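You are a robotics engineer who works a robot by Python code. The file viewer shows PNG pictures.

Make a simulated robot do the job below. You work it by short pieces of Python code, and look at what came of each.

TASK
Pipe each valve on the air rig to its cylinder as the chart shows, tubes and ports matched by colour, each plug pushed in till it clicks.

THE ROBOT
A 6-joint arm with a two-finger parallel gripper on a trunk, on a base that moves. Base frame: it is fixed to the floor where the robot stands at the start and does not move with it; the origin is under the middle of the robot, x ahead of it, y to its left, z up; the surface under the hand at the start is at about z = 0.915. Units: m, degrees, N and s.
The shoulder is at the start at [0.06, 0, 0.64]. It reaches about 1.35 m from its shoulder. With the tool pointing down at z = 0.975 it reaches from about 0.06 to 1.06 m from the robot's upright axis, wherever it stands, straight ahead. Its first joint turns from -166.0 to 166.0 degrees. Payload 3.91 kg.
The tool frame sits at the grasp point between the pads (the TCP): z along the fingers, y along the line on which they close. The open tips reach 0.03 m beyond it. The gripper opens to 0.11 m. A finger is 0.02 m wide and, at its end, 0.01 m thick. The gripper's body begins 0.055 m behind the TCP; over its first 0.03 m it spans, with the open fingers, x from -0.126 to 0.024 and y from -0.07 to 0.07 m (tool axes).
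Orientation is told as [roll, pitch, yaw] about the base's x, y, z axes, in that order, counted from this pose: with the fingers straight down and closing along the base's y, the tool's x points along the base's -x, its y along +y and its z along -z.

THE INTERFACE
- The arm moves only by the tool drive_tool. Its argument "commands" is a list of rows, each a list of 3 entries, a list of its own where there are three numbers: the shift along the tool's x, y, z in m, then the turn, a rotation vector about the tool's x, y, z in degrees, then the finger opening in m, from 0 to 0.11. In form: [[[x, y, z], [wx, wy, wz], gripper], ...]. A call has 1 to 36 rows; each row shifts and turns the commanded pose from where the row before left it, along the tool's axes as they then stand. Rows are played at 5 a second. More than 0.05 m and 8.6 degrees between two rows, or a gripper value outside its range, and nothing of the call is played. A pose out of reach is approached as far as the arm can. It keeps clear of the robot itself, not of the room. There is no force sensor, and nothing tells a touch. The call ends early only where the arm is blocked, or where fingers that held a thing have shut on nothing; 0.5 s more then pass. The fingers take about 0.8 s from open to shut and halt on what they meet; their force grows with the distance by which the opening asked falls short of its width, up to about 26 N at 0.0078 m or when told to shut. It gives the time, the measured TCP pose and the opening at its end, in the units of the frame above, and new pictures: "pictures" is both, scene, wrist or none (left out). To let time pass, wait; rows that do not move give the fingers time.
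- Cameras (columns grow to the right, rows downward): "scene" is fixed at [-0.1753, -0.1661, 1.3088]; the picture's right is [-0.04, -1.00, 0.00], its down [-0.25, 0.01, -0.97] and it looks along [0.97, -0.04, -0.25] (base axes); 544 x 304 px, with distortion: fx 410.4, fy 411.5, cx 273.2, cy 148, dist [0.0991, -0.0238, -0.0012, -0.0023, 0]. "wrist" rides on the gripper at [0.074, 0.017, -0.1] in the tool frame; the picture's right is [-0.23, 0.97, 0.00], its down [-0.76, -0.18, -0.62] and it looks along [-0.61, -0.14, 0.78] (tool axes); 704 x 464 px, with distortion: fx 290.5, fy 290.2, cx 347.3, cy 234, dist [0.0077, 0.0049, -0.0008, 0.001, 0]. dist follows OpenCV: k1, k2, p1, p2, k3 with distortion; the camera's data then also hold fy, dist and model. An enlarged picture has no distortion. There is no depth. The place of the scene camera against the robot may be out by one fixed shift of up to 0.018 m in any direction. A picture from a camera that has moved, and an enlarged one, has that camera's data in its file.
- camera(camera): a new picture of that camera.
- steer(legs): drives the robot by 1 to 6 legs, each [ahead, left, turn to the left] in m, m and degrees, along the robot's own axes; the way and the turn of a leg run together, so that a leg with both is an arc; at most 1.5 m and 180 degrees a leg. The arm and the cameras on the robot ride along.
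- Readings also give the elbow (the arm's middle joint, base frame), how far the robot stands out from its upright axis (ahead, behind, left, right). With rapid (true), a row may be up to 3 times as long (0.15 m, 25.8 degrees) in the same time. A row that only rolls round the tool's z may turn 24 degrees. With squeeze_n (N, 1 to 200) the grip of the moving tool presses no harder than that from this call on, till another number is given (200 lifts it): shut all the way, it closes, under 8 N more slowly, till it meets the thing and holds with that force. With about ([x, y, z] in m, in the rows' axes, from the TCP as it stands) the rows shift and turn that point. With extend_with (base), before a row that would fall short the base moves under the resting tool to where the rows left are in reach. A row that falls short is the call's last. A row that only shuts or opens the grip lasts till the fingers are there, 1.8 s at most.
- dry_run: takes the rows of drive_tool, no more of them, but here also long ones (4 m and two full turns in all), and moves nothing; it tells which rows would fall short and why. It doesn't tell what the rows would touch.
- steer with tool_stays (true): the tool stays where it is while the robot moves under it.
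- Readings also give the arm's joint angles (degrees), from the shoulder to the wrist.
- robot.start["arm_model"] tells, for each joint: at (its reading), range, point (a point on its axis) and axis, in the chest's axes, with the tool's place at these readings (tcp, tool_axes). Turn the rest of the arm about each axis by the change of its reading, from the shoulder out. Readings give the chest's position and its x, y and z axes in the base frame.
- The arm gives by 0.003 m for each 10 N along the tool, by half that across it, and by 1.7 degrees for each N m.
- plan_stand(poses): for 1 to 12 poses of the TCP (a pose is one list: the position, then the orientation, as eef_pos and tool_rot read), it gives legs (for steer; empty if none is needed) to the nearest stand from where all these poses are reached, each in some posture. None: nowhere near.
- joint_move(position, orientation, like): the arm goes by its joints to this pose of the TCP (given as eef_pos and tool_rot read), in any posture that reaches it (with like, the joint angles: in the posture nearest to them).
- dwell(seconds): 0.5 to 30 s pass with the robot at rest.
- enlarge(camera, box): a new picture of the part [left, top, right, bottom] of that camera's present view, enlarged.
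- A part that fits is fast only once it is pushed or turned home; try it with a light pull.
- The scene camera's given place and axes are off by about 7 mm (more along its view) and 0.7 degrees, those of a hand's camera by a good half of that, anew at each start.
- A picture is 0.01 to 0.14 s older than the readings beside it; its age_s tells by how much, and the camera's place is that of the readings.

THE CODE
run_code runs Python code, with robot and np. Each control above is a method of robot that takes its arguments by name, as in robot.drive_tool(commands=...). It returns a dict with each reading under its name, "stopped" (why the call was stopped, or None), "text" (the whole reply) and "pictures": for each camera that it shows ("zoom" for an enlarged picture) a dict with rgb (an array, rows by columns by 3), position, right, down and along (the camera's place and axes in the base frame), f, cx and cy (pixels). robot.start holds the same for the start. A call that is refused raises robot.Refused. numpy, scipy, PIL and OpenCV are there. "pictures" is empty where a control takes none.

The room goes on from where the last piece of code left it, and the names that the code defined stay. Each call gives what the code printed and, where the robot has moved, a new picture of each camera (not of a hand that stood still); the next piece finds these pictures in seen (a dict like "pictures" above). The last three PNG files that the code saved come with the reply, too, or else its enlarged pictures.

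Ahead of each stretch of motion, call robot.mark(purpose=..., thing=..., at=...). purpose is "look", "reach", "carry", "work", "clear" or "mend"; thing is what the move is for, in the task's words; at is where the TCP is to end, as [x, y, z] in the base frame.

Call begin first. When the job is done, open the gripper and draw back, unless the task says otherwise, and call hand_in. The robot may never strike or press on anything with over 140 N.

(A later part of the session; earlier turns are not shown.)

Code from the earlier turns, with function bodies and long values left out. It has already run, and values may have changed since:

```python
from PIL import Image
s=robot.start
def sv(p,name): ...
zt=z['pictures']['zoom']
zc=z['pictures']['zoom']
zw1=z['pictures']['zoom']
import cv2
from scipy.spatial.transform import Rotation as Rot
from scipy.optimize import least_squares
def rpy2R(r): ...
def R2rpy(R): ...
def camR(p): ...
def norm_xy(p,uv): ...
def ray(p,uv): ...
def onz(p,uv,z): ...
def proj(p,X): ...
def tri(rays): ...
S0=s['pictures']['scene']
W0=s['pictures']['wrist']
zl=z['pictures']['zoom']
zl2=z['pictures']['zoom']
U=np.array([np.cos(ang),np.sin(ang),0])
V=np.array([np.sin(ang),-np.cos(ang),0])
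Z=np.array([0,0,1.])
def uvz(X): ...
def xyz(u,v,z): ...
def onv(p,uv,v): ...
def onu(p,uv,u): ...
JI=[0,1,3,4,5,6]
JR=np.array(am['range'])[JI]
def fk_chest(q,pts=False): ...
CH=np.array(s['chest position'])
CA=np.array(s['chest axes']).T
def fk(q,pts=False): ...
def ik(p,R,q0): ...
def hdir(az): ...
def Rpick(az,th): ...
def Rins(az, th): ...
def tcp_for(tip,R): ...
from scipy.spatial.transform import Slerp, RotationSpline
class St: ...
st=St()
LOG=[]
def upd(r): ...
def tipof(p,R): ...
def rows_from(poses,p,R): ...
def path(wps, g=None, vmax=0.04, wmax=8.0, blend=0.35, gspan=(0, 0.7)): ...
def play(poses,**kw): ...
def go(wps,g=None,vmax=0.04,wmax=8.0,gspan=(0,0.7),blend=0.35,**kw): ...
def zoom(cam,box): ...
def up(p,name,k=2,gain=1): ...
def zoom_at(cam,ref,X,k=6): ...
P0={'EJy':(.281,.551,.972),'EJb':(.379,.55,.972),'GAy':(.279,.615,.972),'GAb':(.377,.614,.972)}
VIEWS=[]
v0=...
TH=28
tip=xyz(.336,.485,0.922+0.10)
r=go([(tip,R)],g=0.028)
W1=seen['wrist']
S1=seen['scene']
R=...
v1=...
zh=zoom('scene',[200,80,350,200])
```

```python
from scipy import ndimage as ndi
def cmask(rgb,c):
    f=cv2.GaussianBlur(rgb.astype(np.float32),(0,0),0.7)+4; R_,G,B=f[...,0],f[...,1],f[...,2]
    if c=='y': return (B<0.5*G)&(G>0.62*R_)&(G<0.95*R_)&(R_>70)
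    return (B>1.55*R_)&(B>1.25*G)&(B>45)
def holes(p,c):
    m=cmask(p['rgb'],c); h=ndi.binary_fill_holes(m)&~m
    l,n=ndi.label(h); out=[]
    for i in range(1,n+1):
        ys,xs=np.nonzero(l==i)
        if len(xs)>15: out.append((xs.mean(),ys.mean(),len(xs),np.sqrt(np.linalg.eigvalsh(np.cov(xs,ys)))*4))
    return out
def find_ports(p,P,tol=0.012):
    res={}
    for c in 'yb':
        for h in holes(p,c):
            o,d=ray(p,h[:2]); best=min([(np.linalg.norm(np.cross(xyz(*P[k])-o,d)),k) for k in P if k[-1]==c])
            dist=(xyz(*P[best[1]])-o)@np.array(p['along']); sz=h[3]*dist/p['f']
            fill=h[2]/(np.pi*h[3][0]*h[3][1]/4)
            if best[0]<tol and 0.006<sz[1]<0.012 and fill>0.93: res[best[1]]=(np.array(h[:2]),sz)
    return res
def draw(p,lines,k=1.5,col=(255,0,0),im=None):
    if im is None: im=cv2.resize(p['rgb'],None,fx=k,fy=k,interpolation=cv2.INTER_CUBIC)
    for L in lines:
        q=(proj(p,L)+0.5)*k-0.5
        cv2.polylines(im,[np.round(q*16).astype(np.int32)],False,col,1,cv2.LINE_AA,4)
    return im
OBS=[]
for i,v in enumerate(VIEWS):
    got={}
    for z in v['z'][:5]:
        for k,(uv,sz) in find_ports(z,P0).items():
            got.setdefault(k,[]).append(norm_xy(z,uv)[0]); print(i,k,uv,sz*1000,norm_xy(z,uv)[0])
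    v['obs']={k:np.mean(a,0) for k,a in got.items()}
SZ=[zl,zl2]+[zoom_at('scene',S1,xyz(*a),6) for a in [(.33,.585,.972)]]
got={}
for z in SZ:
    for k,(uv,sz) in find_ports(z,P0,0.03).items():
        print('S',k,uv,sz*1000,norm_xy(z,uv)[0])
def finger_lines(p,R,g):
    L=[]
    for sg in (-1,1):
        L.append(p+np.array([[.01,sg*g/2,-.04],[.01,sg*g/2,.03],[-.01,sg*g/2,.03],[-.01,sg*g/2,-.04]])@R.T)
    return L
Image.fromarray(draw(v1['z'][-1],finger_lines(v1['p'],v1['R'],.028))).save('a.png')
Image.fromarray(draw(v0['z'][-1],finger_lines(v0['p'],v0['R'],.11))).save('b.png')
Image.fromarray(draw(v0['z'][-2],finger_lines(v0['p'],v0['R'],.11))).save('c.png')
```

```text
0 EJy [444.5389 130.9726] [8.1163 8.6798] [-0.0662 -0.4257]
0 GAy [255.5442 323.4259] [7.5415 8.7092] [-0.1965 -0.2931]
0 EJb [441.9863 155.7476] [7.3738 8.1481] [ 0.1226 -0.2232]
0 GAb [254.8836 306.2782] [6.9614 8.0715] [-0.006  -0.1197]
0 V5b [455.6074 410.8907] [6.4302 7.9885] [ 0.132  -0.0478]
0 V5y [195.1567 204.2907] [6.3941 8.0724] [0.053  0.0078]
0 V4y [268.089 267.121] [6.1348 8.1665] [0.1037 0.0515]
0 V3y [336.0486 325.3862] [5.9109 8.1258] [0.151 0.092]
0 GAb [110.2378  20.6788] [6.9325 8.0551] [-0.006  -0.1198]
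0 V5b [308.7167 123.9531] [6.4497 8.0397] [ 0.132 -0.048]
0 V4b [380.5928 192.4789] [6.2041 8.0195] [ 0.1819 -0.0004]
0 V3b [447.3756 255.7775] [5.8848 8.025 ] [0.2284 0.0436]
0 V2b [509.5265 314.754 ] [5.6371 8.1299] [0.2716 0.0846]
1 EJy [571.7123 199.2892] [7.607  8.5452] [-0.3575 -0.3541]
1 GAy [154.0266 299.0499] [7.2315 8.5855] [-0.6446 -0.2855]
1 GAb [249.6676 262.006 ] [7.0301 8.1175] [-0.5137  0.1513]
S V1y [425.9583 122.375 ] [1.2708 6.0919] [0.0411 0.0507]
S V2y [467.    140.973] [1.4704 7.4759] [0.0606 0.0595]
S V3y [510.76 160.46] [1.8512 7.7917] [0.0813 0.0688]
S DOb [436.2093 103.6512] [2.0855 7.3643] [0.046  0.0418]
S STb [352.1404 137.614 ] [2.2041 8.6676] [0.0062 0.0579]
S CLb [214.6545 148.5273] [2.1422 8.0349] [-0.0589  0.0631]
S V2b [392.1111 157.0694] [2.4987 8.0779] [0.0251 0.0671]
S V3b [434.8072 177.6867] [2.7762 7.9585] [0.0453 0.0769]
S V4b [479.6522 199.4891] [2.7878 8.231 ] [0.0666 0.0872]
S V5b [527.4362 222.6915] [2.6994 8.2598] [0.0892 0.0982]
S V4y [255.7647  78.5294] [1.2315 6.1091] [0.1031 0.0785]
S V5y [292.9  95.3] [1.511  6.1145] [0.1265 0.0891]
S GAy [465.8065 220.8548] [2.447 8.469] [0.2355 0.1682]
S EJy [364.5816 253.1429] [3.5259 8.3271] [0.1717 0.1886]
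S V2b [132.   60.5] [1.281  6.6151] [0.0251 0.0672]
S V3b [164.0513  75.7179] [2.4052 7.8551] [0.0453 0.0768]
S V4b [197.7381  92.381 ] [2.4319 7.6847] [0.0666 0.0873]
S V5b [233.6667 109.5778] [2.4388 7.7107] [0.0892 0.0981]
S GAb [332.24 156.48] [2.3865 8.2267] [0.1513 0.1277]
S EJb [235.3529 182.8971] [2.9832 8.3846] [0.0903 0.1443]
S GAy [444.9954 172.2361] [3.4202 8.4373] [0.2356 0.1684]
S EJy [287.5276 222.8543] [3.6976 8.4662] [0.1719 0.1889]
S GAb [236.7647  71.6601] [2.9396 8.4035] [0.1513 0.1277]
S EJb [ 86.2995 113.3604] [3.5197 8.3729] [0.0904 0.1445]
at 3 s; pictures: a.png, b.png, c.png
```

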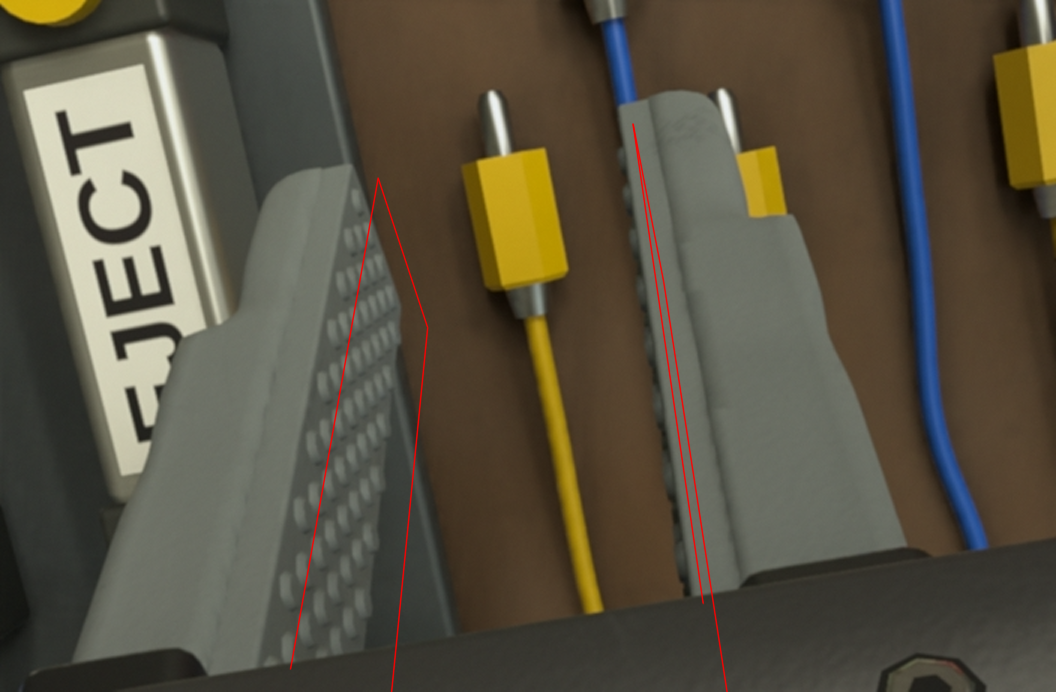

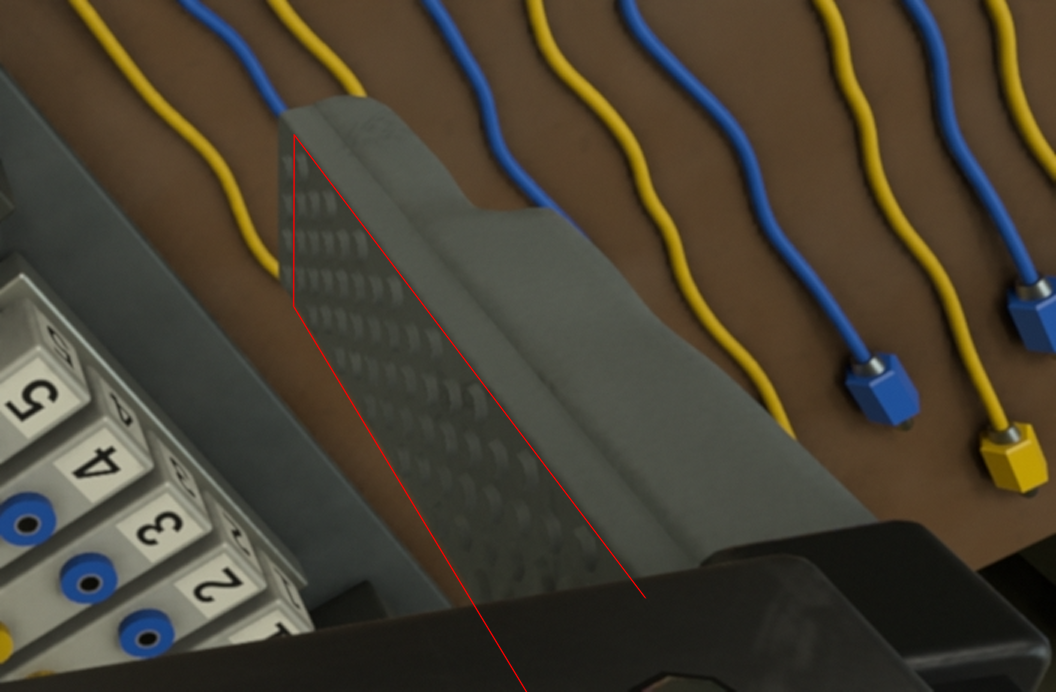

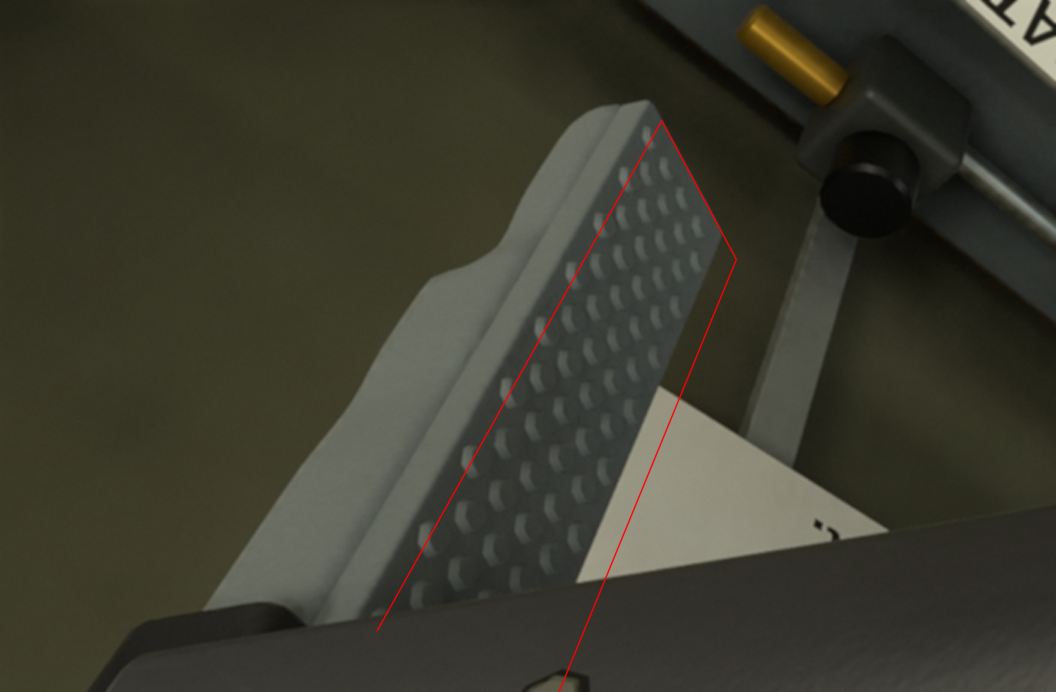

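```python
def nx(p,uv,k=1): return norm_xy(p,(np.array(uv,float)+0.5)/k-0.5)[0]
HE_t0=np.array([0.074,0.017,-0.1]); HE_R0=camR({'right':[-0.2275,0.9738,0.0],'down':[-0.7624,-0.178,-0.6223],'along':[-0.606,-0.1416,0.7827]})
FING=[((.01,-1,.028),nx(v1['z'][-1],(350,164),1.5)),((-.01,-1,.028),nx(v1['z'][-1],(400,308),1.5)),((.01,1,.028),nx(v1['z'][-1],(618,105),1.5)),
((.01,1,.11),nx(v0['z'][-1],(279,113),1.5)),((-.01,1,.11),nx(v0['z'][-1],(279,284),1.5)),((.01,-1,.11),nx(v0['z'][-2],(649,99),1.5)),((-.01,-1,.11),nx(v0['z'][-2],(721,236),1.5))]
SOBS={'V1y':(.0411,.0507),'V2y':(.0606,.0595),'V3y':(.0813,.0688),'V4y':(.1031,.0785),'V5y':(.1265,.0891),'V1b':(.0062,.0579),'V2b':(.0251,.0671),'V3b':(.0453,.0769),'V4b':(.0666,.0872),'V5b':(.0892,.0982),
'DOb':(.046,.0418),'CLb':(-.0589,.0631),'GAy':(.2356,.1684),'EJy':(.1719,.1889),'GAb':(.1513,.1277),'EJb':(.0904,.1445),
'STb':nx(zl,(659,251),2),'CLy':nx(zl,(245,196),2),'STy':nx(zl,(463,157),2),'DOy':nx(zl,(668,119),2)}
STOOL=[(0,(.01,.0555,.03),nx(zc,(364,572),2)),(0,(.01,-.0555,.03),nx(zc,(715,567),2)),(0,(-.01,-.0555,.03),nx(zc,(694,560),2)),
(1,(.01,-.0145,.03),nx(zh,(702,573),2)),(1,(-.01,-.0145,.03),nx(zh,(672,583),2))]
CYL=['EJ','GA','CL','ST','DO']
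def rig_ports(x):
    da,u0,v0_,zv,zc_,pit,dv,sp=x[:8]; P={}
    for i in range(5):
        P['V%db'%(5-i)]=((i-2)*pit,0,zv);P['V%dy'%(5-i)]=((i-2)*pit,dv,zv)
    for j,n in enumerate(CYL):
        sg=-1 if j<2 else 1; row=j if j<2 else j-2
        a=sg*x[8]+x[11+2*j]; b=x[9]+row*x[10]+x[12+2*j]
        P[n+'b']=(a,b,zc_);P[n+'y']=(a+sg*sp,b,zc_)
    c,s_=np.cos(da),np.sin(da)
    return {k:np.array([u0+c*a-s_*b,v0_+s_*a+c*b,z]) for k,(a,b,z) in P.items()}
rig0=np.r_[0,.5,.591,.99,.972,.034,.042,.098,.122,-.041,.064,np.zeros(10)]
def rv(a): return Rot.from_rotvec(a).as_matrix()
def pn(t,R,X): c=(X-t)@R; return c[...,:2]/c[...,2:3]
def avgpose(p,R,W):
    Rw=camR(W)@HE_R0.T; pw=W['position']-Rw@HE_t0
    return (p+pw)/2,Rot.from_matrix([R,Rw]).mean().as_matrix()
class Cal: pass
cal=Cal()
def BA(verbose=True):
    n=len(VIEWS); AP=[avgpose(v['p'],v['R'],v['full']) for v in VIEWS]
    def un(x):
        return HE_t0+x[:3],rv(x[3:6])@HE_R0,S0['position']+x[6:9],rv(x[9:12])@camR(S0),rig_ports(x[13:34]),[(AP[i][0]+x[34+6*i:37+6*i],rv(x[37+6*i:40+6*i])@AP[i][1]) for i in range(n)]
    def f(x,parts=False):
        ht,hR,stt,sR,P,TP=un(x); r={}
        r['prior']=np.r_[x[:3]/.004,x[3:6]/.007,x[6:9]/.012,x[9:12]/.012,(x[12]-.0005)/.0005,x[24:34]/.001]
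        r['pose']=(x[34:].reshape(-1,6)/np.array([.0005]*3+[.002]*3)).ravel()
        r['fing']=np.concatenate([(pn(ht,hR,np.array([a,sg*(g/2+x[12]),.03]))-o)/.002 for (a,sg,g),o in FING])
        r['scene']=np.concatenate([(pn(stt,sR,xyz(*P[k]))-o)/.0002 for k,o in SOBS.items()])
        r['stool']=np.concatenate([(pn(stt,sR,TP[i][0]+TP[i][1]@np.array(a))-o)/.0015 for i,a,o in STOOL])
        r['wrist']=np.concatenate([(pn(TP[i][0]+TP[i][1]@ht,TP[i][1]@hR,xyz(*P[k]))-o)/.0005 for i,v in enumerate(VIEWS) for k,o in v['obs'].items()])
        return r if parts else np.concatenate(list(r.values()))
    x0=np.r_[np.zeros(13),rig0,np.zeros(6*n)]
    s_=least_squares(f,x0,x_scale=0.001); s_=least_squares(f,s_.x,x_scale=0.001,loss='soft_l1',f_scale=2.5); x=s_.x
    cal.ht,cal.hR,cal.st,cal.sR,cal.P,cal.TP=un(x); cal.x=x
    if verbose:
        sd=np.sqrt(np.diag(np.linalg.inv(s_.jac.T@s_.jac)))
        print('HE',x[:3]*1000,np.degrees(x[3:6]),'sd',sd[:3]*1000,np.degrees(sd[3:6]));print('SC',x[6:9]*1000,np.degrees(x[9:12]),'pad',x[12]);print('rig',x[13:24],'dev',x[24:34]*1000,'sd',sd[13:18]*1000)
        print({k:(round(float(np.sqrt(np.mean(v**2))),2),round(float(np.abs(v).max()),1)) for k,v in f(x,True).items()})
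BA()
for k,v in cal.P.items(): print(k,v)
def fixw(z,p,R):
    q=dict(z); M=R@cal.hR; q.update(position=p+R@cal.ht,right=M[:,0],down=M[:,1],along=M[:,2]); return q
def fixs(z):
    q=dict(z); M=cal.sR; q.update(position=cal.st,right=M[:,0],down=M[:,1],along=M[:,2]); return q
up(v1['z'][2],'a.png',1.5)
zp=zoom_at('scene',fixs(S1),xyz(.315,.47,.922),6); up(zp,'b.png')
```

```text
HE [-1.1602  0.2346 -3.7447] [-0.3383 -0.1228 -0.3166] sd [0.4788 0.4617 0.613 ] [0.1463 0.1634 0.1439]
SC [ 6.1116 -6.4074 -5.3371] [0.2162 0.4424 0.0193] pad 0.0009465536781005119
rig [ 0.005   0.514   0.5992  0.9783  0.9642  0.0349  0.0438  0.1017  0.1286 -0.0437  0.0678] dev [ 0.1471 -0.0452  0.1298 -0.0918  0.1459  0.0776 -0.0263  0.027   0.1574  0.0324] sd [3.1027 1.2714 1.0549 0.968  1.0059]
{'prior': (0.44, 0.9), 'pose': (0.35, 0.6), 'fing': (0.43, 1.3), 'scene': (0.26, 0.7), 'stool': (0.56, 1.3), 'wrist': (0.12, 0.2)}
V5b [0.4442 0.5988 0.9783]
V5y [0.444  0.6426 0.9783]
V4b [0.4791 0.599  0.9783]
V4y [0.4789 0.6428 0.9783]
V3b [0.514  0.5992 0.9783]
V3y [0.5137 0.643  0.9783]
V2b [0.5488 0.5993 0.9783]
V2y [0.5486 0.6432 0.9783]
V1b [0.5837 0.5995 0.9783]
V1y [0.5835 0.6433 0.9783]
EJb [0.3857 0.5548 0.9642]
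EJy [0.284  0.5543 0.9642]
GAb [0.3854 0.6226 0.9642]
GAy [0.2837 0.6221 0.9642]
CLb [0.6429 0.5562 0.9642]
CLy [0.7446 0.5567 0.9642]
STb [0.6424 0.624  0.9642]
STy [0.7441 0.6245 0.9642]
DOb [0.6422 0.6918 0.9642]
DOy [0.7439 0.6923 0.9642]
at 3 s; pictures: a.png, b.png
```

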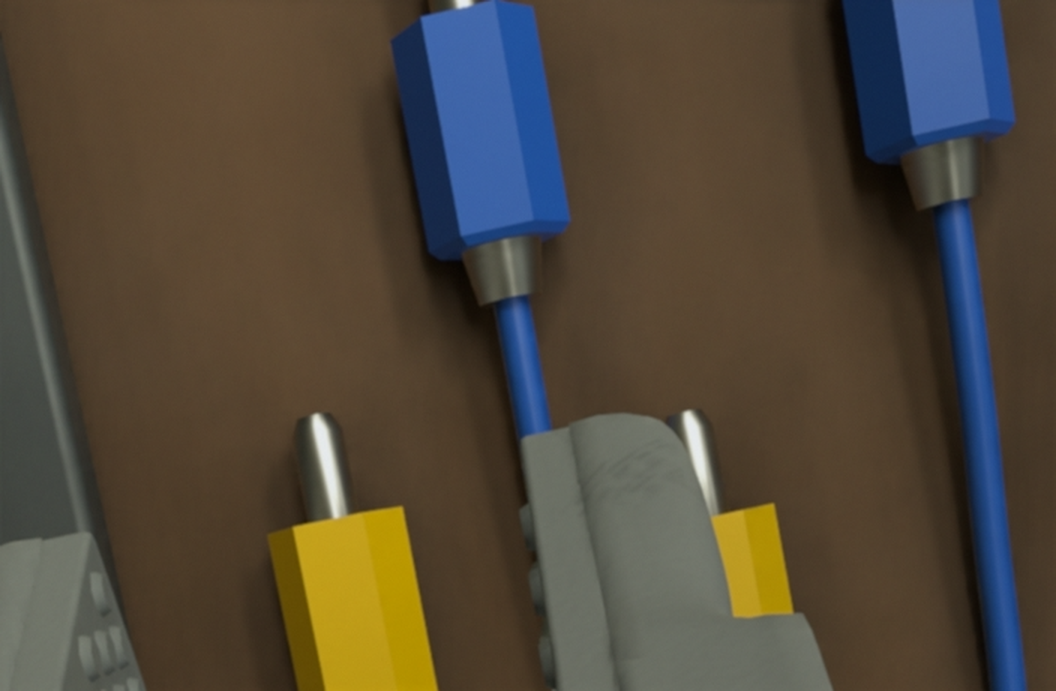

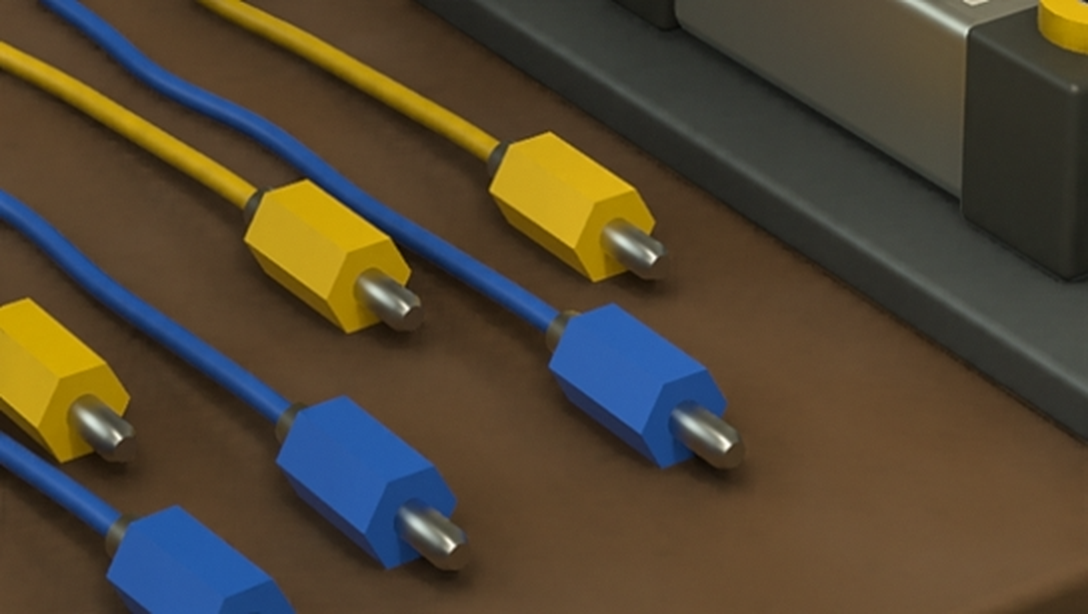

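```python
from scipy.spatial import ConvexHull
DIM={'r':0.0085,'L':0.024,'stem':0.0125}
def hexpts(c,M,r=None,L=None):
    r=r or DIM['r'];L=L or DIM['L']; a=np.arange(6)*np.pi/3
    return c+np.array([[r*np.cos(t),r*np.sin(t),z] for z in (-L/2,L/2) for t in a])@M.T   # M[:,2] points to the stem
def circ(c,M,r,z,n=12):
    a=np.linspace(0,2*np.pi,n+1); return c+np.c_[r*np.cos(a),r*np.sin(a),np.full(n+1,z)]@M.T
def plug_lines(c,M):
    H=hexpts(c,M); L=DIM['L']
    return [H[[0,1,2,3,4,5,0]],H[[6,7,8,9,10,11,6]]]+[H[[i,i+6]] for i in range(6)]+[circ(c,M,.0016,L/2+DIM['stem']),circ(c,M,.0027,L/2+DIM['stem']-.003),circ(c,M,.003,-L/2-.007)]
def chroma(rgb,c):
    f=cv2.GaussianBlur(rgb.astype(np.float32),(0,0),0.7); R_,G,B=f[...,0],f[...,1],f[...,2]
    return (G+R_)/2-B if c=='y' else B-R_
def inpoly(poly,pts,m=0):
    poly=poly.astype(np.float32); return np.array([cv2.pointPolygonTest(poly,(float(x),float(y)),True)>-m for x,y in pts])
def hull2(q): return q[ConvexHull(q).vertices]
def edge_obs(cam,col,c,M,r,L,rng,occ=()):
    key='_m'+col
    if key not in cam: cam[key]=(cmask(cam['rgb'],col).astype(np.float32),chroma(cam['rgb'],col))
    m,ch=cam[key]; q=proj(cam,hexpts(c,M,r,L)); hv=ConvexHull(q).vertices; ctr=q.mean(0); out=[]
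    ppm=cam['f']/((c-cam['position'])@np.array(cam['along']))/1000; R_=max(rng*ppm,4)
    oc=[hull2(proj(cam,np.r_[circ(c,M,.003,L/2),circ(c,M,.003,L/2+.013)])),hull2(proj(cam,np.r_[circ(c,M,.0045,-L/2),circ(c,M,.0035,-L/2-.012)]))]+[hull2(proj(cam,o)) for o in occ]
    ts=np.arange(-R_,R_+.01,0.5); H_,W_=m.shape
    for i,j in zip(hv,np.roll(hv,-1)):
        e=q[j]-q[i]; ln=np.linalg.norm(e); n=int(ln/ppm/1.0)
        if n<2: continue
        nr=np.array([e[1],-e[0]])/ln
        if nr@(q[i]-ctr)<0: nr=-nr
        P=q[i]+np.outer((np.arange(n)+.5)/n,e); ok=(P[:,0]>2)&(P[:,1]>2)&(P[:,0]<W_-3)&(P[:,1]<H_-3)
        for o in oc: ok&=~inpoly(o,P,0.5*ppm)
        for p_ in P[ok]:
            pts=p_+np.outer(ts,nr); a=ndi.map_coordinates(m,pts.T[::-1],order=1,mode='nearest')
            k=np.nonzero((a[:-1]>=.5)&(a[1:]<.5))[0]
            if not len(k): continue
            t=ts[k[np.argmin(np.abs(ts[k]))]]
            t2=t+np.arange(-3,3.01,.25); b=ndi.map_coordinates(ch,(p_+np.outer(t2,nr)).T[::-1],order=1,mode='nearest')
            d=np.clip(-np.diff(b),0,None)**2
            if b[0]-b[-1]<8: continue
            out.append((i,j,p_+nr*(d@(t2[:-1]+.125))/d.sum()))
    return out,ppm
def fit_plug(cams,col,c,M,free=(0,1,2,3,4,5),dims=False,occ=None,rngs=(4,2.5,1.5,1,0.7),sig=0.1,show=None,pr=(.005,.15)):
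    c=np.array(c,float);r,L=DIM['r'],DIM['L']; free=list(free)+([6,7] if dims else [])
    for rng in rngs:
        E=[edge_obs(cm,col,c,M,r,L,rng,occ[k] if occ else ()) for k,cm in enumerate(cams)]
        def ap(y):
            x=np.zeros(8);x[free]=y; return c+x[:3],rv(x[3:6])@M,r+x[6],L+x[7],x
        def f(y):
            cc,MM,rr,LL,x=ap(y); res=[x[:3]/pr[0],x[3:6]/pr[1]]
            for cm,(ob,ppm) in zip(cams,E):
                if not ob: continue
                q=proj(cm,hexpts(cc,MM,rr,LL)); I=[o[0] for o in ob];J=[o[1] for o in ob];P=np.array([o[2] for o in ob])
                e=q[J]-q[I]; d=P-q[I]; res.append((e[:,0]*d[:,1]-e[:,1]*d[:,0])/np.linalg.norm(e,axis=1)/ppm/max(sig,0.35/ppm))
            return np.concatenate(res)
        s_=least_squares(f,np.zeros(len(free)),x_scale=np.array([.001]*3+[.05]*3+[.001]*2)[free],loss='cauchy',f_scale=max(1.5,rng*2.5),diff_step=None)
        c,M,r,L,_=ap(s_.x)
    sd=np.sqrt(np.diag(np.linalg.pinv(s_.jac.T@s_.jac)))
    info=dict(n=[len(e[0]) for e in E],med=round(float(np.median(np.abs(s_.fun[6:]))),2),inl=round(float(np.mean(np.abs(s_.fun[6:])<3)),2),r=round(r,5),L=round(L,5),sd=(sd*1000).round(2))
    if show:
        ims=[]
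        for cm,(ob,ppm) in zip(cams,E):
            k=11/ppm; im=draw(cm,plug_lines(c,M),k)
            for o in ob: cv2.circle(im,tuple(int(round(a)) for a in (o[2]+.5)*k-.5),1,(0,255,0),-1)
            x,y=((proj(cm,c)[0]+.5)*k).astype(int); ims.append(np.array(Image.fromarray(im).crop((x-250,y-330,x+250,y+330))))
        Image.fromarray(np.hstack(ims)).save(show)
    return c,M,info
def Mlie(az): a=hdir(az); x=np.cross(Z,a); return np.array([x,np.cross(a,x),a]).T
w1a=fixw(v1['z'][-1],*cal.TP[1]); w1b=fixw(v1['z'][2],*cal.TP[1]); w0a=fixw(zw1,*cal.TP[0]); sp_=fixs(zp)
c0=tri([ray(w1a,(343,146)),ray(sp_,(286,103))]);print(uvz(c0[0]),c0[1])
c,M,info=fit_plug([w1a,sp_,w0a],'y',c0[0],Mlie(180),dims=True,show='a.png'); print(uvz(c),uvz(M.T),info); Y1N=(c,M)
c0=tri([ray(w1b,(320,85)),ray(sp_,(318,192))]);print(uvz(c0[0]),c0[1])
c,M,info=fit_plug([w1b,sp_,w0a],'b',c0[0],Mlie(180),dims=True,show='b.png'); print(uvz(c),uvz(M.T),info)
# copper box
def boxpts(x): return x[:3]+np.array([[a,b,c_] for a in(-1,1) for b in(-1,1) for c_ in(-1,1)])*x[6:9]@rv(x[3:6]).T
sil=[(fixs(zc),0,[(372,98),(390,89),(420,98),(340,165),(309,238),(315,255),(440,312),(470,321),(487,310)]),(fixs(zh),1,[(350,281),(385,285),(322,303),(312,365),(304,420),(312,435),(430,472),(475,456),(486,440),(488,400)])]
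def fb(x):
    res=[(x[6:9]-.028)/.005,(x[:3]-[-.09,.01,-.075])/.03,[(boxpts(x)[:,0].min()+.129)/.002]]
    for cm,i,pts in sil:
        h=hull2(proj(cm,cal.TP[i][0]+boxpts(x)@cal.TP[i][1].T)); eq=ConvexHull(h).equations
        res.append((np.array(pts)/2@eq[:,:2].T+eq[:,2]).max(1)+1)
    d=-x[:3]/np.linalg.norm(x[:3]); res.append((rv(x[3:6])[:,2]-d)/.15)
    return np.concatenate(res)
best=min([least_squares(fb,np.r_[-.09,.01,-.075,Rot.from_euler('zy',[a,45],degrees=True).as_rotvec(),.028,.028,.028],x_scale=[.01]*3+[.2]*3+[.01]*3) for a in (-30,0,30)],key=lambda s_:s_.cost)
COP=boxpts(best.x); print(best.cost,best.x,'\n',COP)
def boxl(B): return [B[[0,1,3,2,0,4,5,7,6,4]],B[[1,5]],B[[3,7]],B[[2,6]]]
Image.fromarray(np.vstack([draw(cm,boxl(cal.TP[i][0]+COP@cal.TP[i][1].T),1.5) for cm,i,_ in sil])).save('c.png')
```

```text
[0.3389 0.4933 0.9214] [0.00025296196141058266, 0.000252961961410613]
[0.3388 0.4931 0.9219] [[-0.0074  0.9999  0.0137]
 [ 0.0047 -0.0136  0.9999]
 [-1.     -0.0075  0.0046]] {'n': [60, 56, 63], 'med': 0.32, 'inl': 0.96, 'r': np.float64(0.00809), 'L': np.float64(0.02334), 'sd': array([0.03, 0.02, 0.03, 8.03, 5.3 , 1.78, 0.01, 0.07])}
[0.2887 0.4682 0.9219] [2.2377518256822995e-05, 2.237751825685528e-05]
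[0.2891 0.4684 0.9219] [[-0.0084  0.9997  0.0235]
 [ 0.0051 -0.0235  0.9997]
 [-1.     -0.0085  0.0049]] {'n': [61, 56, 64], 'med': 0.6, 'inl': 0.93, 'r': np.float64(0.00808), 'L': np.float64(0.02346), 'sd': array([0.03, 0.02, 0.03, 9.1 , 5.56, 1.74, 0.01, 0.06])}
43.689787903872976 [-0.0966  0.0247 -0.0799 -0.0764  0.9485 -0.1524  0.032   0.0309  0.0192] 
 [[-0.1335 -0.0004 -0.0613]
 [-0.1023 -0.0005 -0.039 ]
 [-0.1276  0.0604 -0.0695]
 [-0.0963  0.0604 -0.0472]
 [-0.0968 -0.0109 -0.1127]
 [-0.0656 -0.011  -0.0904]
 [-0.0909  0.05   -0.1208]
 [-0.0597  0.0499 -0.0985]]
at 3 s; pictures: a.png, b.png, c.png
```

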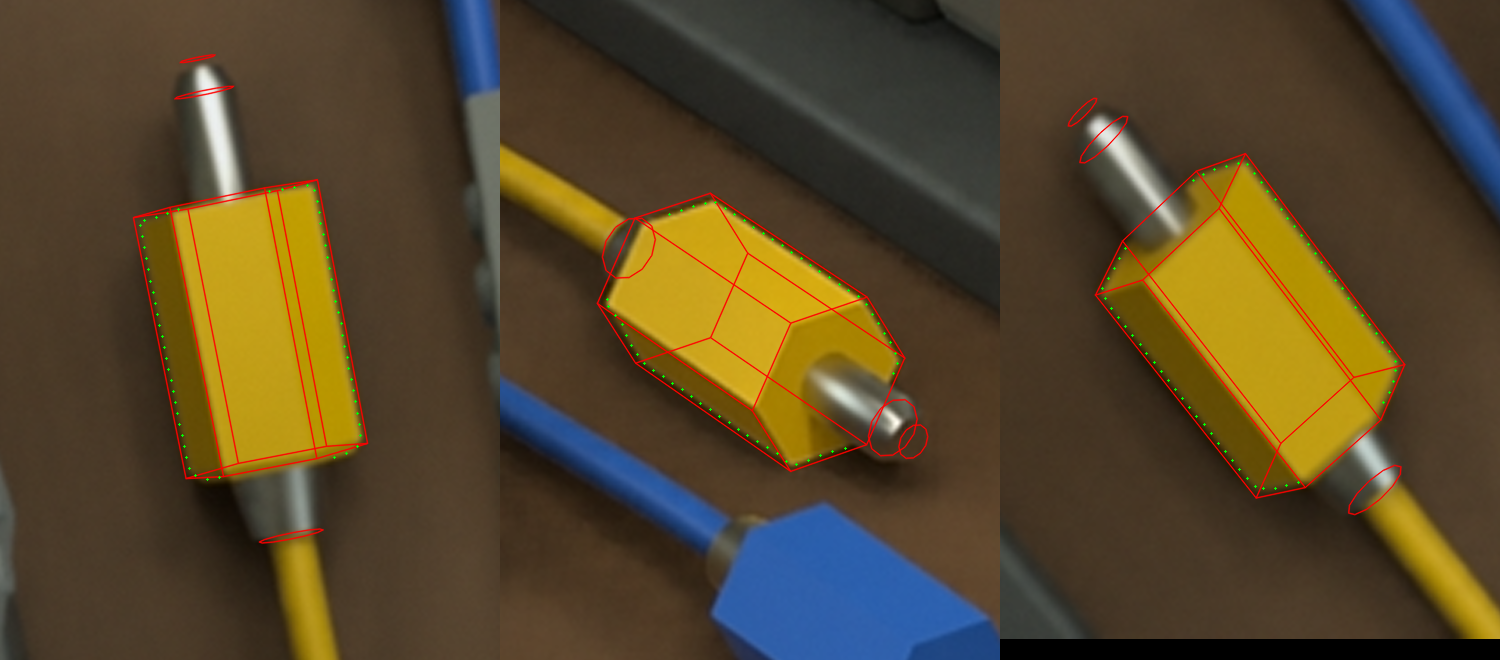

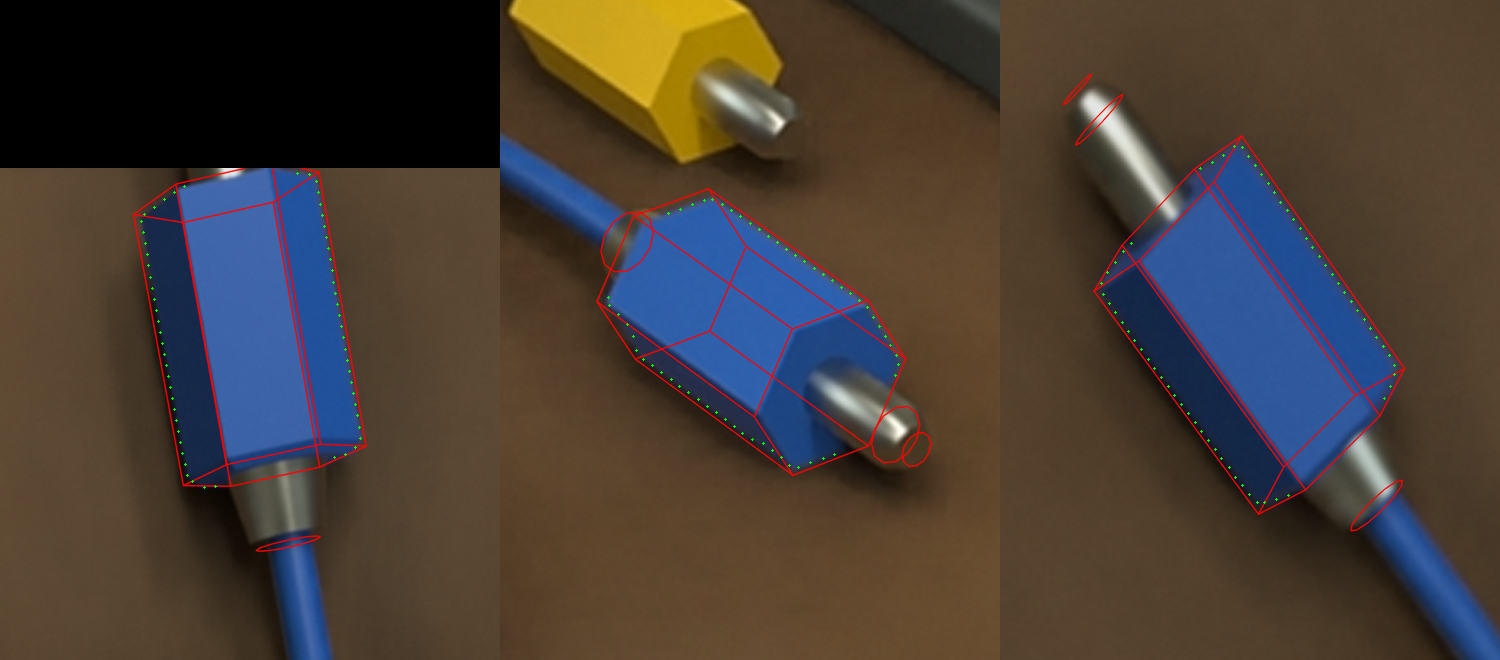

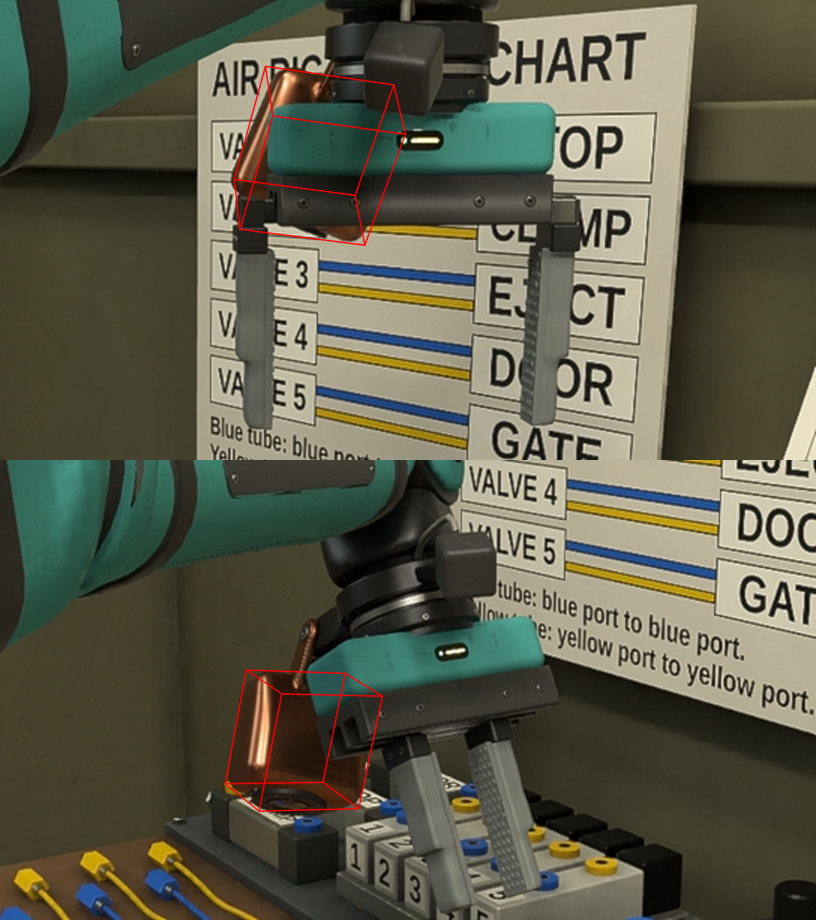

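```python
DIM.update(r=0.0081,L=0.0234,stem=0.0118)
def topview(cam,z,u0=.2,u1=.83,v0_=.22,v1_=.74,ppm=1800):
    us=u1-np.arange(int((u1-u0)*ppm))/ppm; vs=v1_-np.arange(int((v1_-v0_)*ppm))/ppm
    uu,vv=np.meshgrid(us,vs); X=uu[...,None]*U+vv[...,None]*V+z*Z
    c=(X-cam['position'])@camR(cam); x=c[...,0]/c[...,2];y=c[...,1]/c[...,2]
    d=cam.get('dist',np.zeros(5)); r2=x*x+y*y; k=1+d[0]*r2+d[1]*r2*r2
    xd=x*k+2*d[2]*x*y+d[3]*(r2+2*x*x); yd=y*k+d[2]*(r2+2*y*y)+2*d[3]*x*y
    im=cv2.remap(cam['rgb'],(xd*cam['f']+cam['cx']).astype(np.float32),(yd*cam.get('fy',cam['f'])+cam['cy']).astype(np.float32),cv2.INTER_CUBIC)
    im[c[...,2]<=0]=0
    for u in np.arange(np.ceil(u0*20)/20,u1,.05):
        x=int((u1-u)*ppm); cv2.line(im,(x,0),(x,im.shape[0]),(120,120,120),1); cv2.putText(im,'%.2f'%u,(x+2,12),0,.45,(255,255,255))
    for v in np.arange(np.ceil(v0_*20)/20,v1_,.05):
        y=int((v1_-v)*ppm); cv2.line(im,(0,y),(im.shape[1],y),(120,120,120),1); cv2.putText(im,'%.2f'%v,(2,y-2),0,.45,(255,255,255))
    return im
Image.fromarray(topview(fixs(zt),.918,v1_=.6)).save('a.png')
zf=fixs(zoom_at('scene',fixs(S1),xyz(.71,.445,.922),6)); up(zf,'b.png')
for nm,uv in zip(['Y1','B1','Y2','B2','Y3','B3','Y4','B4','Y5','B5'],[(249,31),(248,47),(208,37),(207,56),(168,47),(160,70),(117,56),(112,77),(80,65),(73,90)]): print(nm,'F',uvz(onz(fixs(zt),uv,0.922)))
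for nm,uv in zip(['Y1','B1','Y2','B2','Y3','B3','Y4','B4','Y5','B5'],[(455,171),(467,205),(406,181),(414,223),(352,205),(382,246),(280,226),(301,270),(234,242),(255,293)]): print(nm,'N',uvz(onz(fixs(zt),uv,0.922)))
a=fixs(zl2);b=fixs(zl)
print('plate edge bottom',uvz(onz(sp_,(543,220),.915)),uvz(onz(b,(25,167),.915)))
print('plate top',uvz(onv(b,(25,150),.52)))
for z_ in (.923,.925): print(z_,'manifold corner',uvz(onz(a,(190,222),z_)),uvz(onz(a,(28,127),z_)),'EJ cap',uvz(onz(a,(198,250),z_)),'CL cap',uvz(onz(b,(201,234),z_)),uvz(onz(b,(256,224),z_)))
print('valve5 front top',uvz(onz(a,(189,142),.972)),uvz(onz(a,(334,104),.972)))
```

```text
Y1 F [0.7405 0.4943 0.922 ]
B1 F [0.6934 0.4713 0.922 ]
Y2 F [0.7481 0.4466 0.922 ]
B2 F [0.6929 0.4226 0.922 ]
Y3 F [0.7426 0.3969 0.922 ]
B3 F [0.6826 0.3661 0.922 ]
Y4 F [0.747  0.3409 0.922 ]
B4 F [0.6917 0.3183 0.922 ]
Y5 F [0.743 0.3   0.922]
B5 F [0.68   0.2757 0.922 ]
Y1 N [0.3375 0.4933 0.922 ]
B1 N [0.2889 0.4688 0.922 ]
Y2 N [0.3458 0.4504 0.922 ]
B2 N [0.29   0.4202 0.922 ]
Y3 N [0.3376 0.3949 0.922 ]
B3 N [0.2773 0.3839 0.922 ]
Y4 N [0.341 0.335 0.922]
B4 N [0.2829 0.322  0.922 ]
Y5 N [0.34   0.2978 0.922 ]
B5 N [0.2765 0.2846 0.922 ]
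plate edge bottom [0.2486 0.5217 0.915 ] [0.8005 0.5231 0.915 ]
plate top [0.7925 0.52   0.9279]
0.923 manifold corner [0.4315 0.559  0.923 ] [0.6087 0.5579 0.923 ] EJ cap [0.4001 0.5413 0.923 ] CL cap [0.637 0.544 0.923] [0.6339 0.5741 0.923 ]
0.925 manifold corner [0.428  0.5564 0.925 ] [0.6043 0.5553 0.925 ] EJ cap [0.3968 0.5387 0.925 ] CL cap [0.6324 0.5414 0.925 ] [0.6294 0.5715 0.925 ]
valve5 front top [0.4311 0.5572 0.972 ] [0.4321 0.6647 0.972 ]
at 3 s; pictures: a.png, b.png
```

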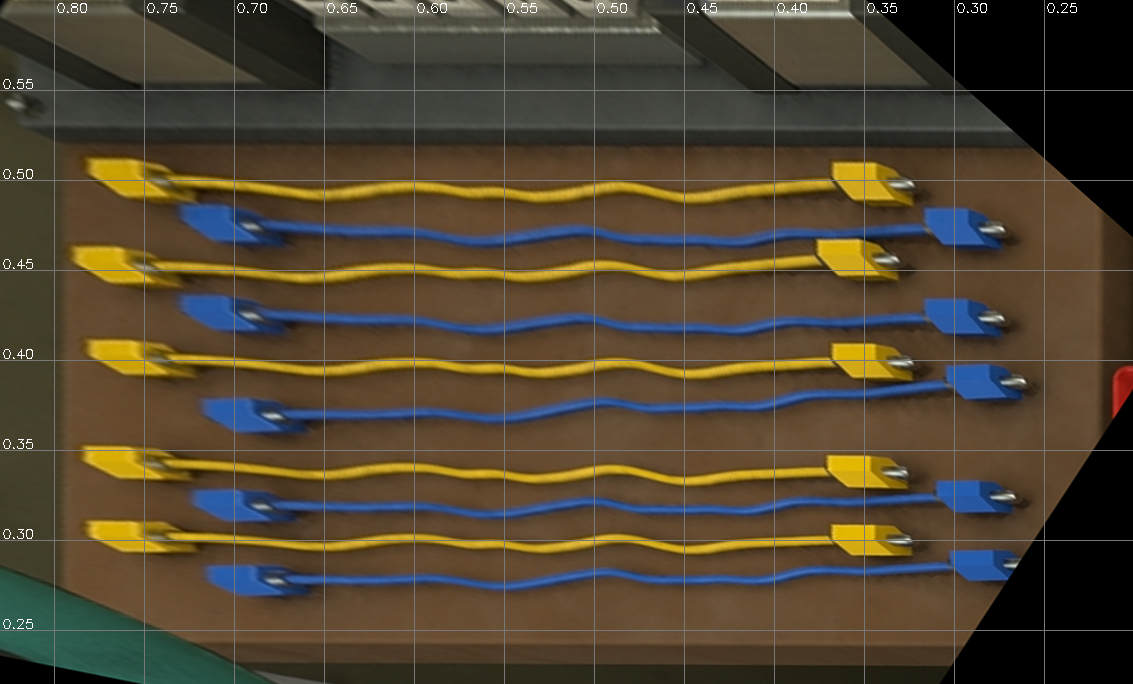

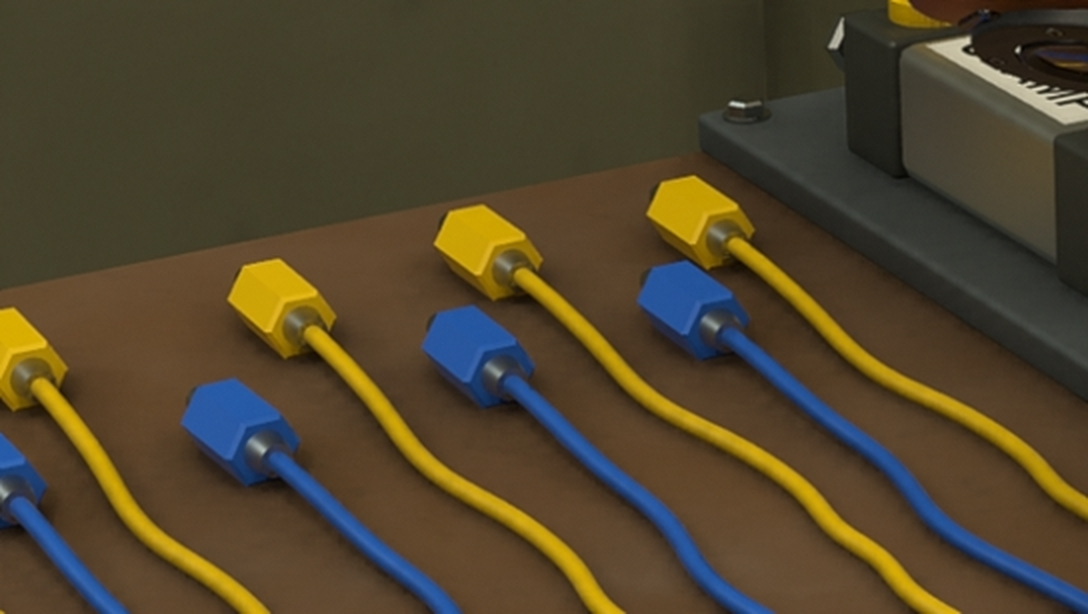

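```python
w0c=fixw(v0['z'][-2],*cal.TP[0])
zch=fixs(zoom('scene',[275,60,425,200]))
cs=tri([ray(w0c,(np.array([890,530])+.5)/1.5),ray(fixs(S1),(402,156))])
# chart's right edge: a vertical line seen by both cameras
o1,d1=ray(w0c,(np.array([770,456]))/1.5); o2,d2=ray(fixs(S1),(402.3,156.5))
for v in (.71,.72,.73,.74): print(v,uvz(onv(w0c,np.array([660,386])/1.5,v)),uvz(onv(w0c,np.array([888,530])/1.5,v)),uvz(onv(fixs(S1),(402.3,156.5),v)),uvz(onv(fixs(S1),(284.5,123),v)),'post',uvz(onv(w0c,np.array([800,350])/1.5,v)),uvz(onv(fixs(S1),(387,170),v)))
def abox(x0,x1,y0,y1,z0,z1): return np.array([[a,b,c] for a in(x0,x1) for b in(y0,y1) for c in(z0,z1)])
def bsamp(B,d=0.006):
    e=[B[4]-B[0],B[2]-B[0],B[1]-B[0]]; g=[np.linspace(0,1,max(2,int(np.linalg.norm(k)/d)+1)) for k in e]
    G=np.array(np.meshgrid(*g)).reshape(3,-1).T; G=G[((G==0)|(G==1)).any(1)]
    return B[0]+G@np.array(e)
CAMB=cal.ht+abox(-.014,.014,-.014,.014,-.032,.002)@cal.hR.T
HAND={'copper':bsamp(COP),'body':bsamp(abox(-.026,.026,-.064,.064,-.11,-.055)),'cam':bsamp(CAMB),'neck':bsamp(abox(-.042,.042,-.042,.042,-.17,-.11),.012),'wrist':bsamp(abox(-.06,.06,-.07,.07,-.26,-.16),.02)}
def fingers(g): return [abox(-.01,.01,sg*g/2,sg*(g/2+.01),-.002,.03) for sg in(-1,1)]+[abox(-.01,.01,sg*g/2,sg*(g/2+.015),-.055,0) for sg in(-1,1)]
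def handlines(p,R,g): 
    L=[]
    for B in [COP,CAMB,abox(-.026,.026,-.064,.064,-.11,-.055)]+fingers(g): L+=boxl(p+B@R.T)
    return L
Image.fromarray(np.vstack([draw(cm,handlines(*cal.TP[i],g),1.7) for (cm,i,_),g in zip(sil,(.11,.028))])).save('c.png')
```

```text
0.71 [0.3045 0.71   1.077 ] [0.3757 0.71   1.0774] [0.2915 0.71   1.0714] [0.7061 0.71   1.0691] post [0.3365 0.71   1.0369] [0.3274 0.71   1.0333]
0.72 [0.3078 0.72   1.0668] [0.382  0.72   1.0672] [0.2996 0.72   1.0678] [0.7206 0.72   1.0655] post [0.3411 0.72   1.0251] [0.336  0.72   1.0291]
0.73 [0.3111 0.73   1.0567] [0.3882 0.73   1.0571] [0.3077 0.73   1.0642] [0.7351 0.73   1.0619] post [0.3457 0.73   1.0133] [0.3447 0.73   1.0249]
0.74 [0.3144 0.74   1.0465] [0.3945 0.74   1.047 ] [0.3158 0.74   1.0606] [0.7497 0.74   1.0583] post [0.3503 0.74   1.0014] [0.3534 0.74   1.0208]
at 3 s; pictures: c.png
```

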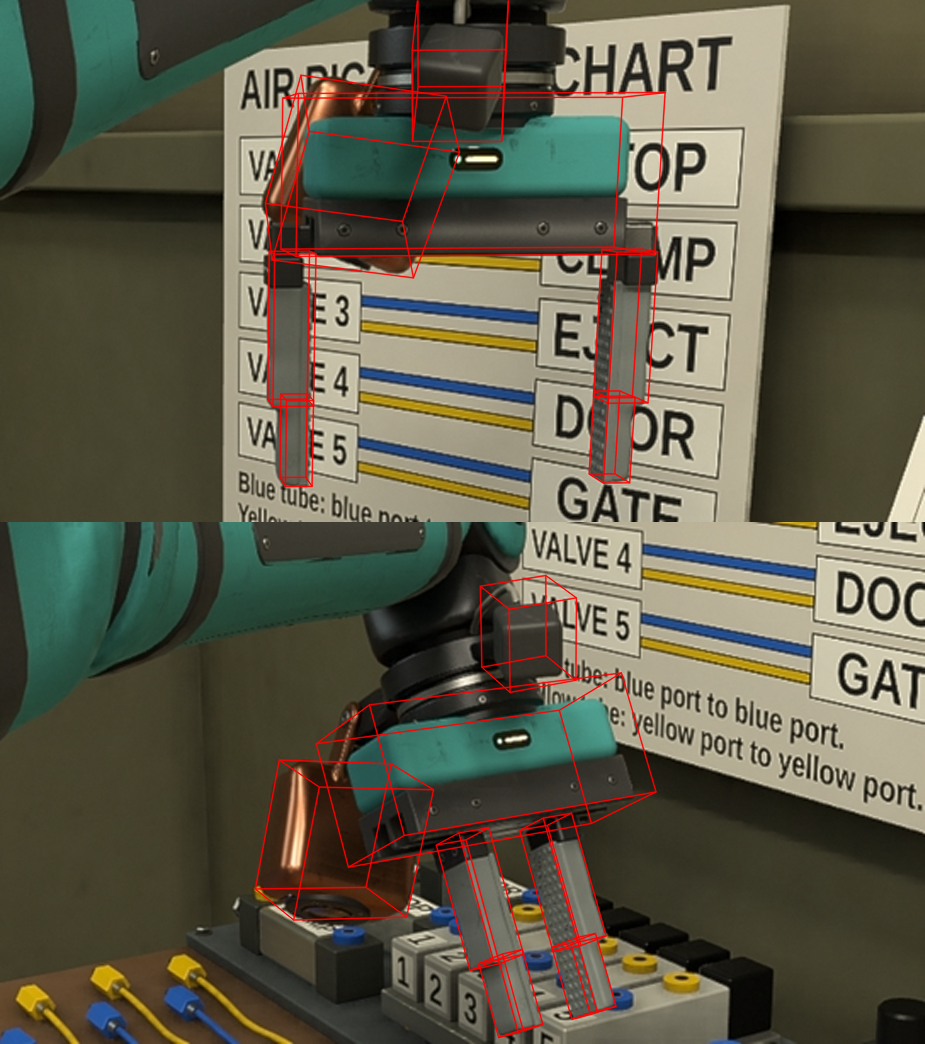

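```python
ENV={'table':(.22,.80,.245,.74,.88,.915),'plate':(.225,.80,.521,.735,.9,.926),'valves':(.426,.602,.555,.70,.9,.973),'vports':(.433,.595,.588,.654,.9,.979),
'reg':(.28,.35,.665,.71,.9,.995),'chart':(.298,.73,.718,.74,1.06,1.38),'postR':(.33,.35,.72,.74,.9,1.1),'postL':(.675,.70,.72,.74,.9,1.1),'locker':(1.08,1.5,-.5,.33,0,2),'bench':(-.4,.21,.2,.75,0,.96),'lectern':(-.3,.17,.5,.8,1.0,1.6)}
for n in CYL:
    a,b=cal.P[n+'b'],cal.P[n+'y']; ENV[n]=(min(a[0],b[0])-.014,max(a[0],b[0])+.014,a[1]-.017,a[1]+.017,.9,.959)
    for c_,q in (('b',a),('y',b)): ENV['port'+n+c_]=(q[0]-.01,q[0]+.01,q[1]-.01,q[1]+.01,.9,.9645)
DONE=[]
def envs():
    E=dict(ENV)
    for k in DONE: q=cal.P[k]; E['plug'+k]=(q[0]-.008,q[0]+.008,q[1]-.008,q[1]+.008,.9,q[2]+.031)
    return E
def clear1(p,R,g):
    out={}; H=dict(HAND); H['fing']=np.vstack([bsamp(B,.005) for B in fingers(g)])
    for hn,pts in H.items():
        Q=uvz(p+pts@R.T)
        for en,b in envs().items():
            lo=np.array(b[0::2]);hi=np.array(b[1::2]); d=np.maximum(lo-Q,Q-hi)
            out[(hn,en)]=(np.linalg.norm(np.clip(d,0,None),axis=1)+np.clip(d.max(1),None,0)).min()
    return out
def check(poses,lim=0.015,joints=True):
    worst={}; q=np.array(st.last['joint angles'])[JI]; Q=[q]; pp,RR=st.cp,st.cR
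    for i,(p,R,g) in enumerate(poses):
        for (a,B) in (((p+pp)/2,Rot.from_matrix([R,RR]).mean().as_matrix()),(p,R)):
            for k,d in clear1(a,B,g).items():
                if d<worst.get(k,(lim,))[0]: worst[k]=(d,i)
        pp,RR=p,R
        if joints: q,e=ik(p,R,q); Q.append(q)
    Q=np.array(Q); ok=all(v[0]>0 for v in worst.values())
    print('rows',len(poses),'near:',{k[0]+'/'+k[1]:(round(v[0]*1000,1).item(),v[1]) for k,v in worst.items()})
    if joints:
        print(' q min',Q.min(0).round(0),'max',Q.max(0).round(0),'step',np.abs(np.diff(Q,axis=0)).max(0).round(0)); ok&=bool((Q>JR[:,0]+1).all() and (Q<JR[:,1]-1).all())
    return ok
tip=xyz(.748,.4466,.922+.035); R=Rpick(0,TH)
ps=path([(xyz(.56,.44,1.03),Rpick(270,TH)),(xyz(.72,.443,.99),Rpick(345,TH)),(tip,R)],g=0.028)
if check(ps):
    robot.mark(purpose='reach',thing='plug of a yellow tube',at=tcp_for(tip,R).tolist())
    r=play(ps)
```

```text
rows 24 near: {}
 q min [  5.   0.  79. -21.  58. -50.] max [ 18.  13.  94.  28. 115. 138.] step [1. 2. 2. 4. 5. 9.]
at 3 s; pictures: none, as the robot has not moved
```

```python
ps=path([(xyz(.58,.44,1.02),Rpick(270,14)),(tip,R)],g=0.028)
if check(ps):
    robot.mark(purpose='reach',thing='plug of a yellow tube',at=tcp_for(tip,R).tolist())
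    r=play(ps)
def look():
    W=robot.camera(camera='wrist')['pictures']['wrist']; st.W=W
    st.ap,st.aR=avgpose(st.p,st.R,W); st.Wf=fixw(W,st.ap,st.aR); return st.Wf
def wz(X,k=6): return fixw(zoom_at('wrist',st.Wf,X,k),st.ap,st.aR)
def sz(X,k=6): return fixs(zoom_at('scene',fixs(S0),X,k))
def focc(g): return [st.ap+B@st.aR.T for B in fingers(g)]
look(); c0=xyz(.748,.4466,.922)
a=wz(c0,5); b=sz(c0)
c,M,info=fit_plug([a,b],'y',c0,Mlie(0),occ=[focc(.028)]*2,show='a.png'); print(uvz(c),uvz(M.T),info)
c2,M2,info=fit_plug([a],'y',c,M,occ=[focc(.028)]); print(uvz(c2),uvz(M2.T),info)
print('avg tip',uvz(tipof(st.ap,st.aR)),'cmd',uvz(tipof(st.cp,st.cR)))
```

```text
rows 24 near: {}
 q min [  5.   0.  81. -21.  58. -50.] max [ 18.  12.  94.  22. 108. 138.] step [1. 2. 2. 3. 4. 9.]
t 7.9 tip [0.748  0.4434 0.9586] err mm [-0.  -3.2  1.6] rot err [ 0.05 -0.   -0.09] gap 0.0281 q [4.7, 11.6, 0.0, 87.7, 18.7, 58.5, 137.9]
[0.7504 0.4493 0.9205] [[-0.0061 -0.9988 -0.0488]
 [-0.0047 -0.0487  0.9988]
 [ 1.     -0.0063  0.0044]] {'n': [36, 50], 'med': 0.51, 'inl': 0.86, 'r': np.float64(0.0081), 'L': np.float64(0.0234), 'sd': array([ 0.04,  0.03,  0.05, 12.23,  7.33,  2.73])}
[0.7501 0.4497 0.9261] [[-0.0043 -0.9866 -0.1632]
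 [-0.02   -0.1631  0.9864]
 [ 0.9998 -0.0075  0.019 ]] {'n': [38], 'med': 0.13, 'inl': 1.0, 'r': np.float64(0.0081), 'L': np.float64(0.0234), 'sd': array([ 0.06,  0.06,  0.58, 19.  , 19.36,  3.5 ])}
avg tip [0.7471 0.4432 0.9582] cmd [0.748  0.4466 0.957 ]
at 8 s; pictures: scene, wrist, a.png
```

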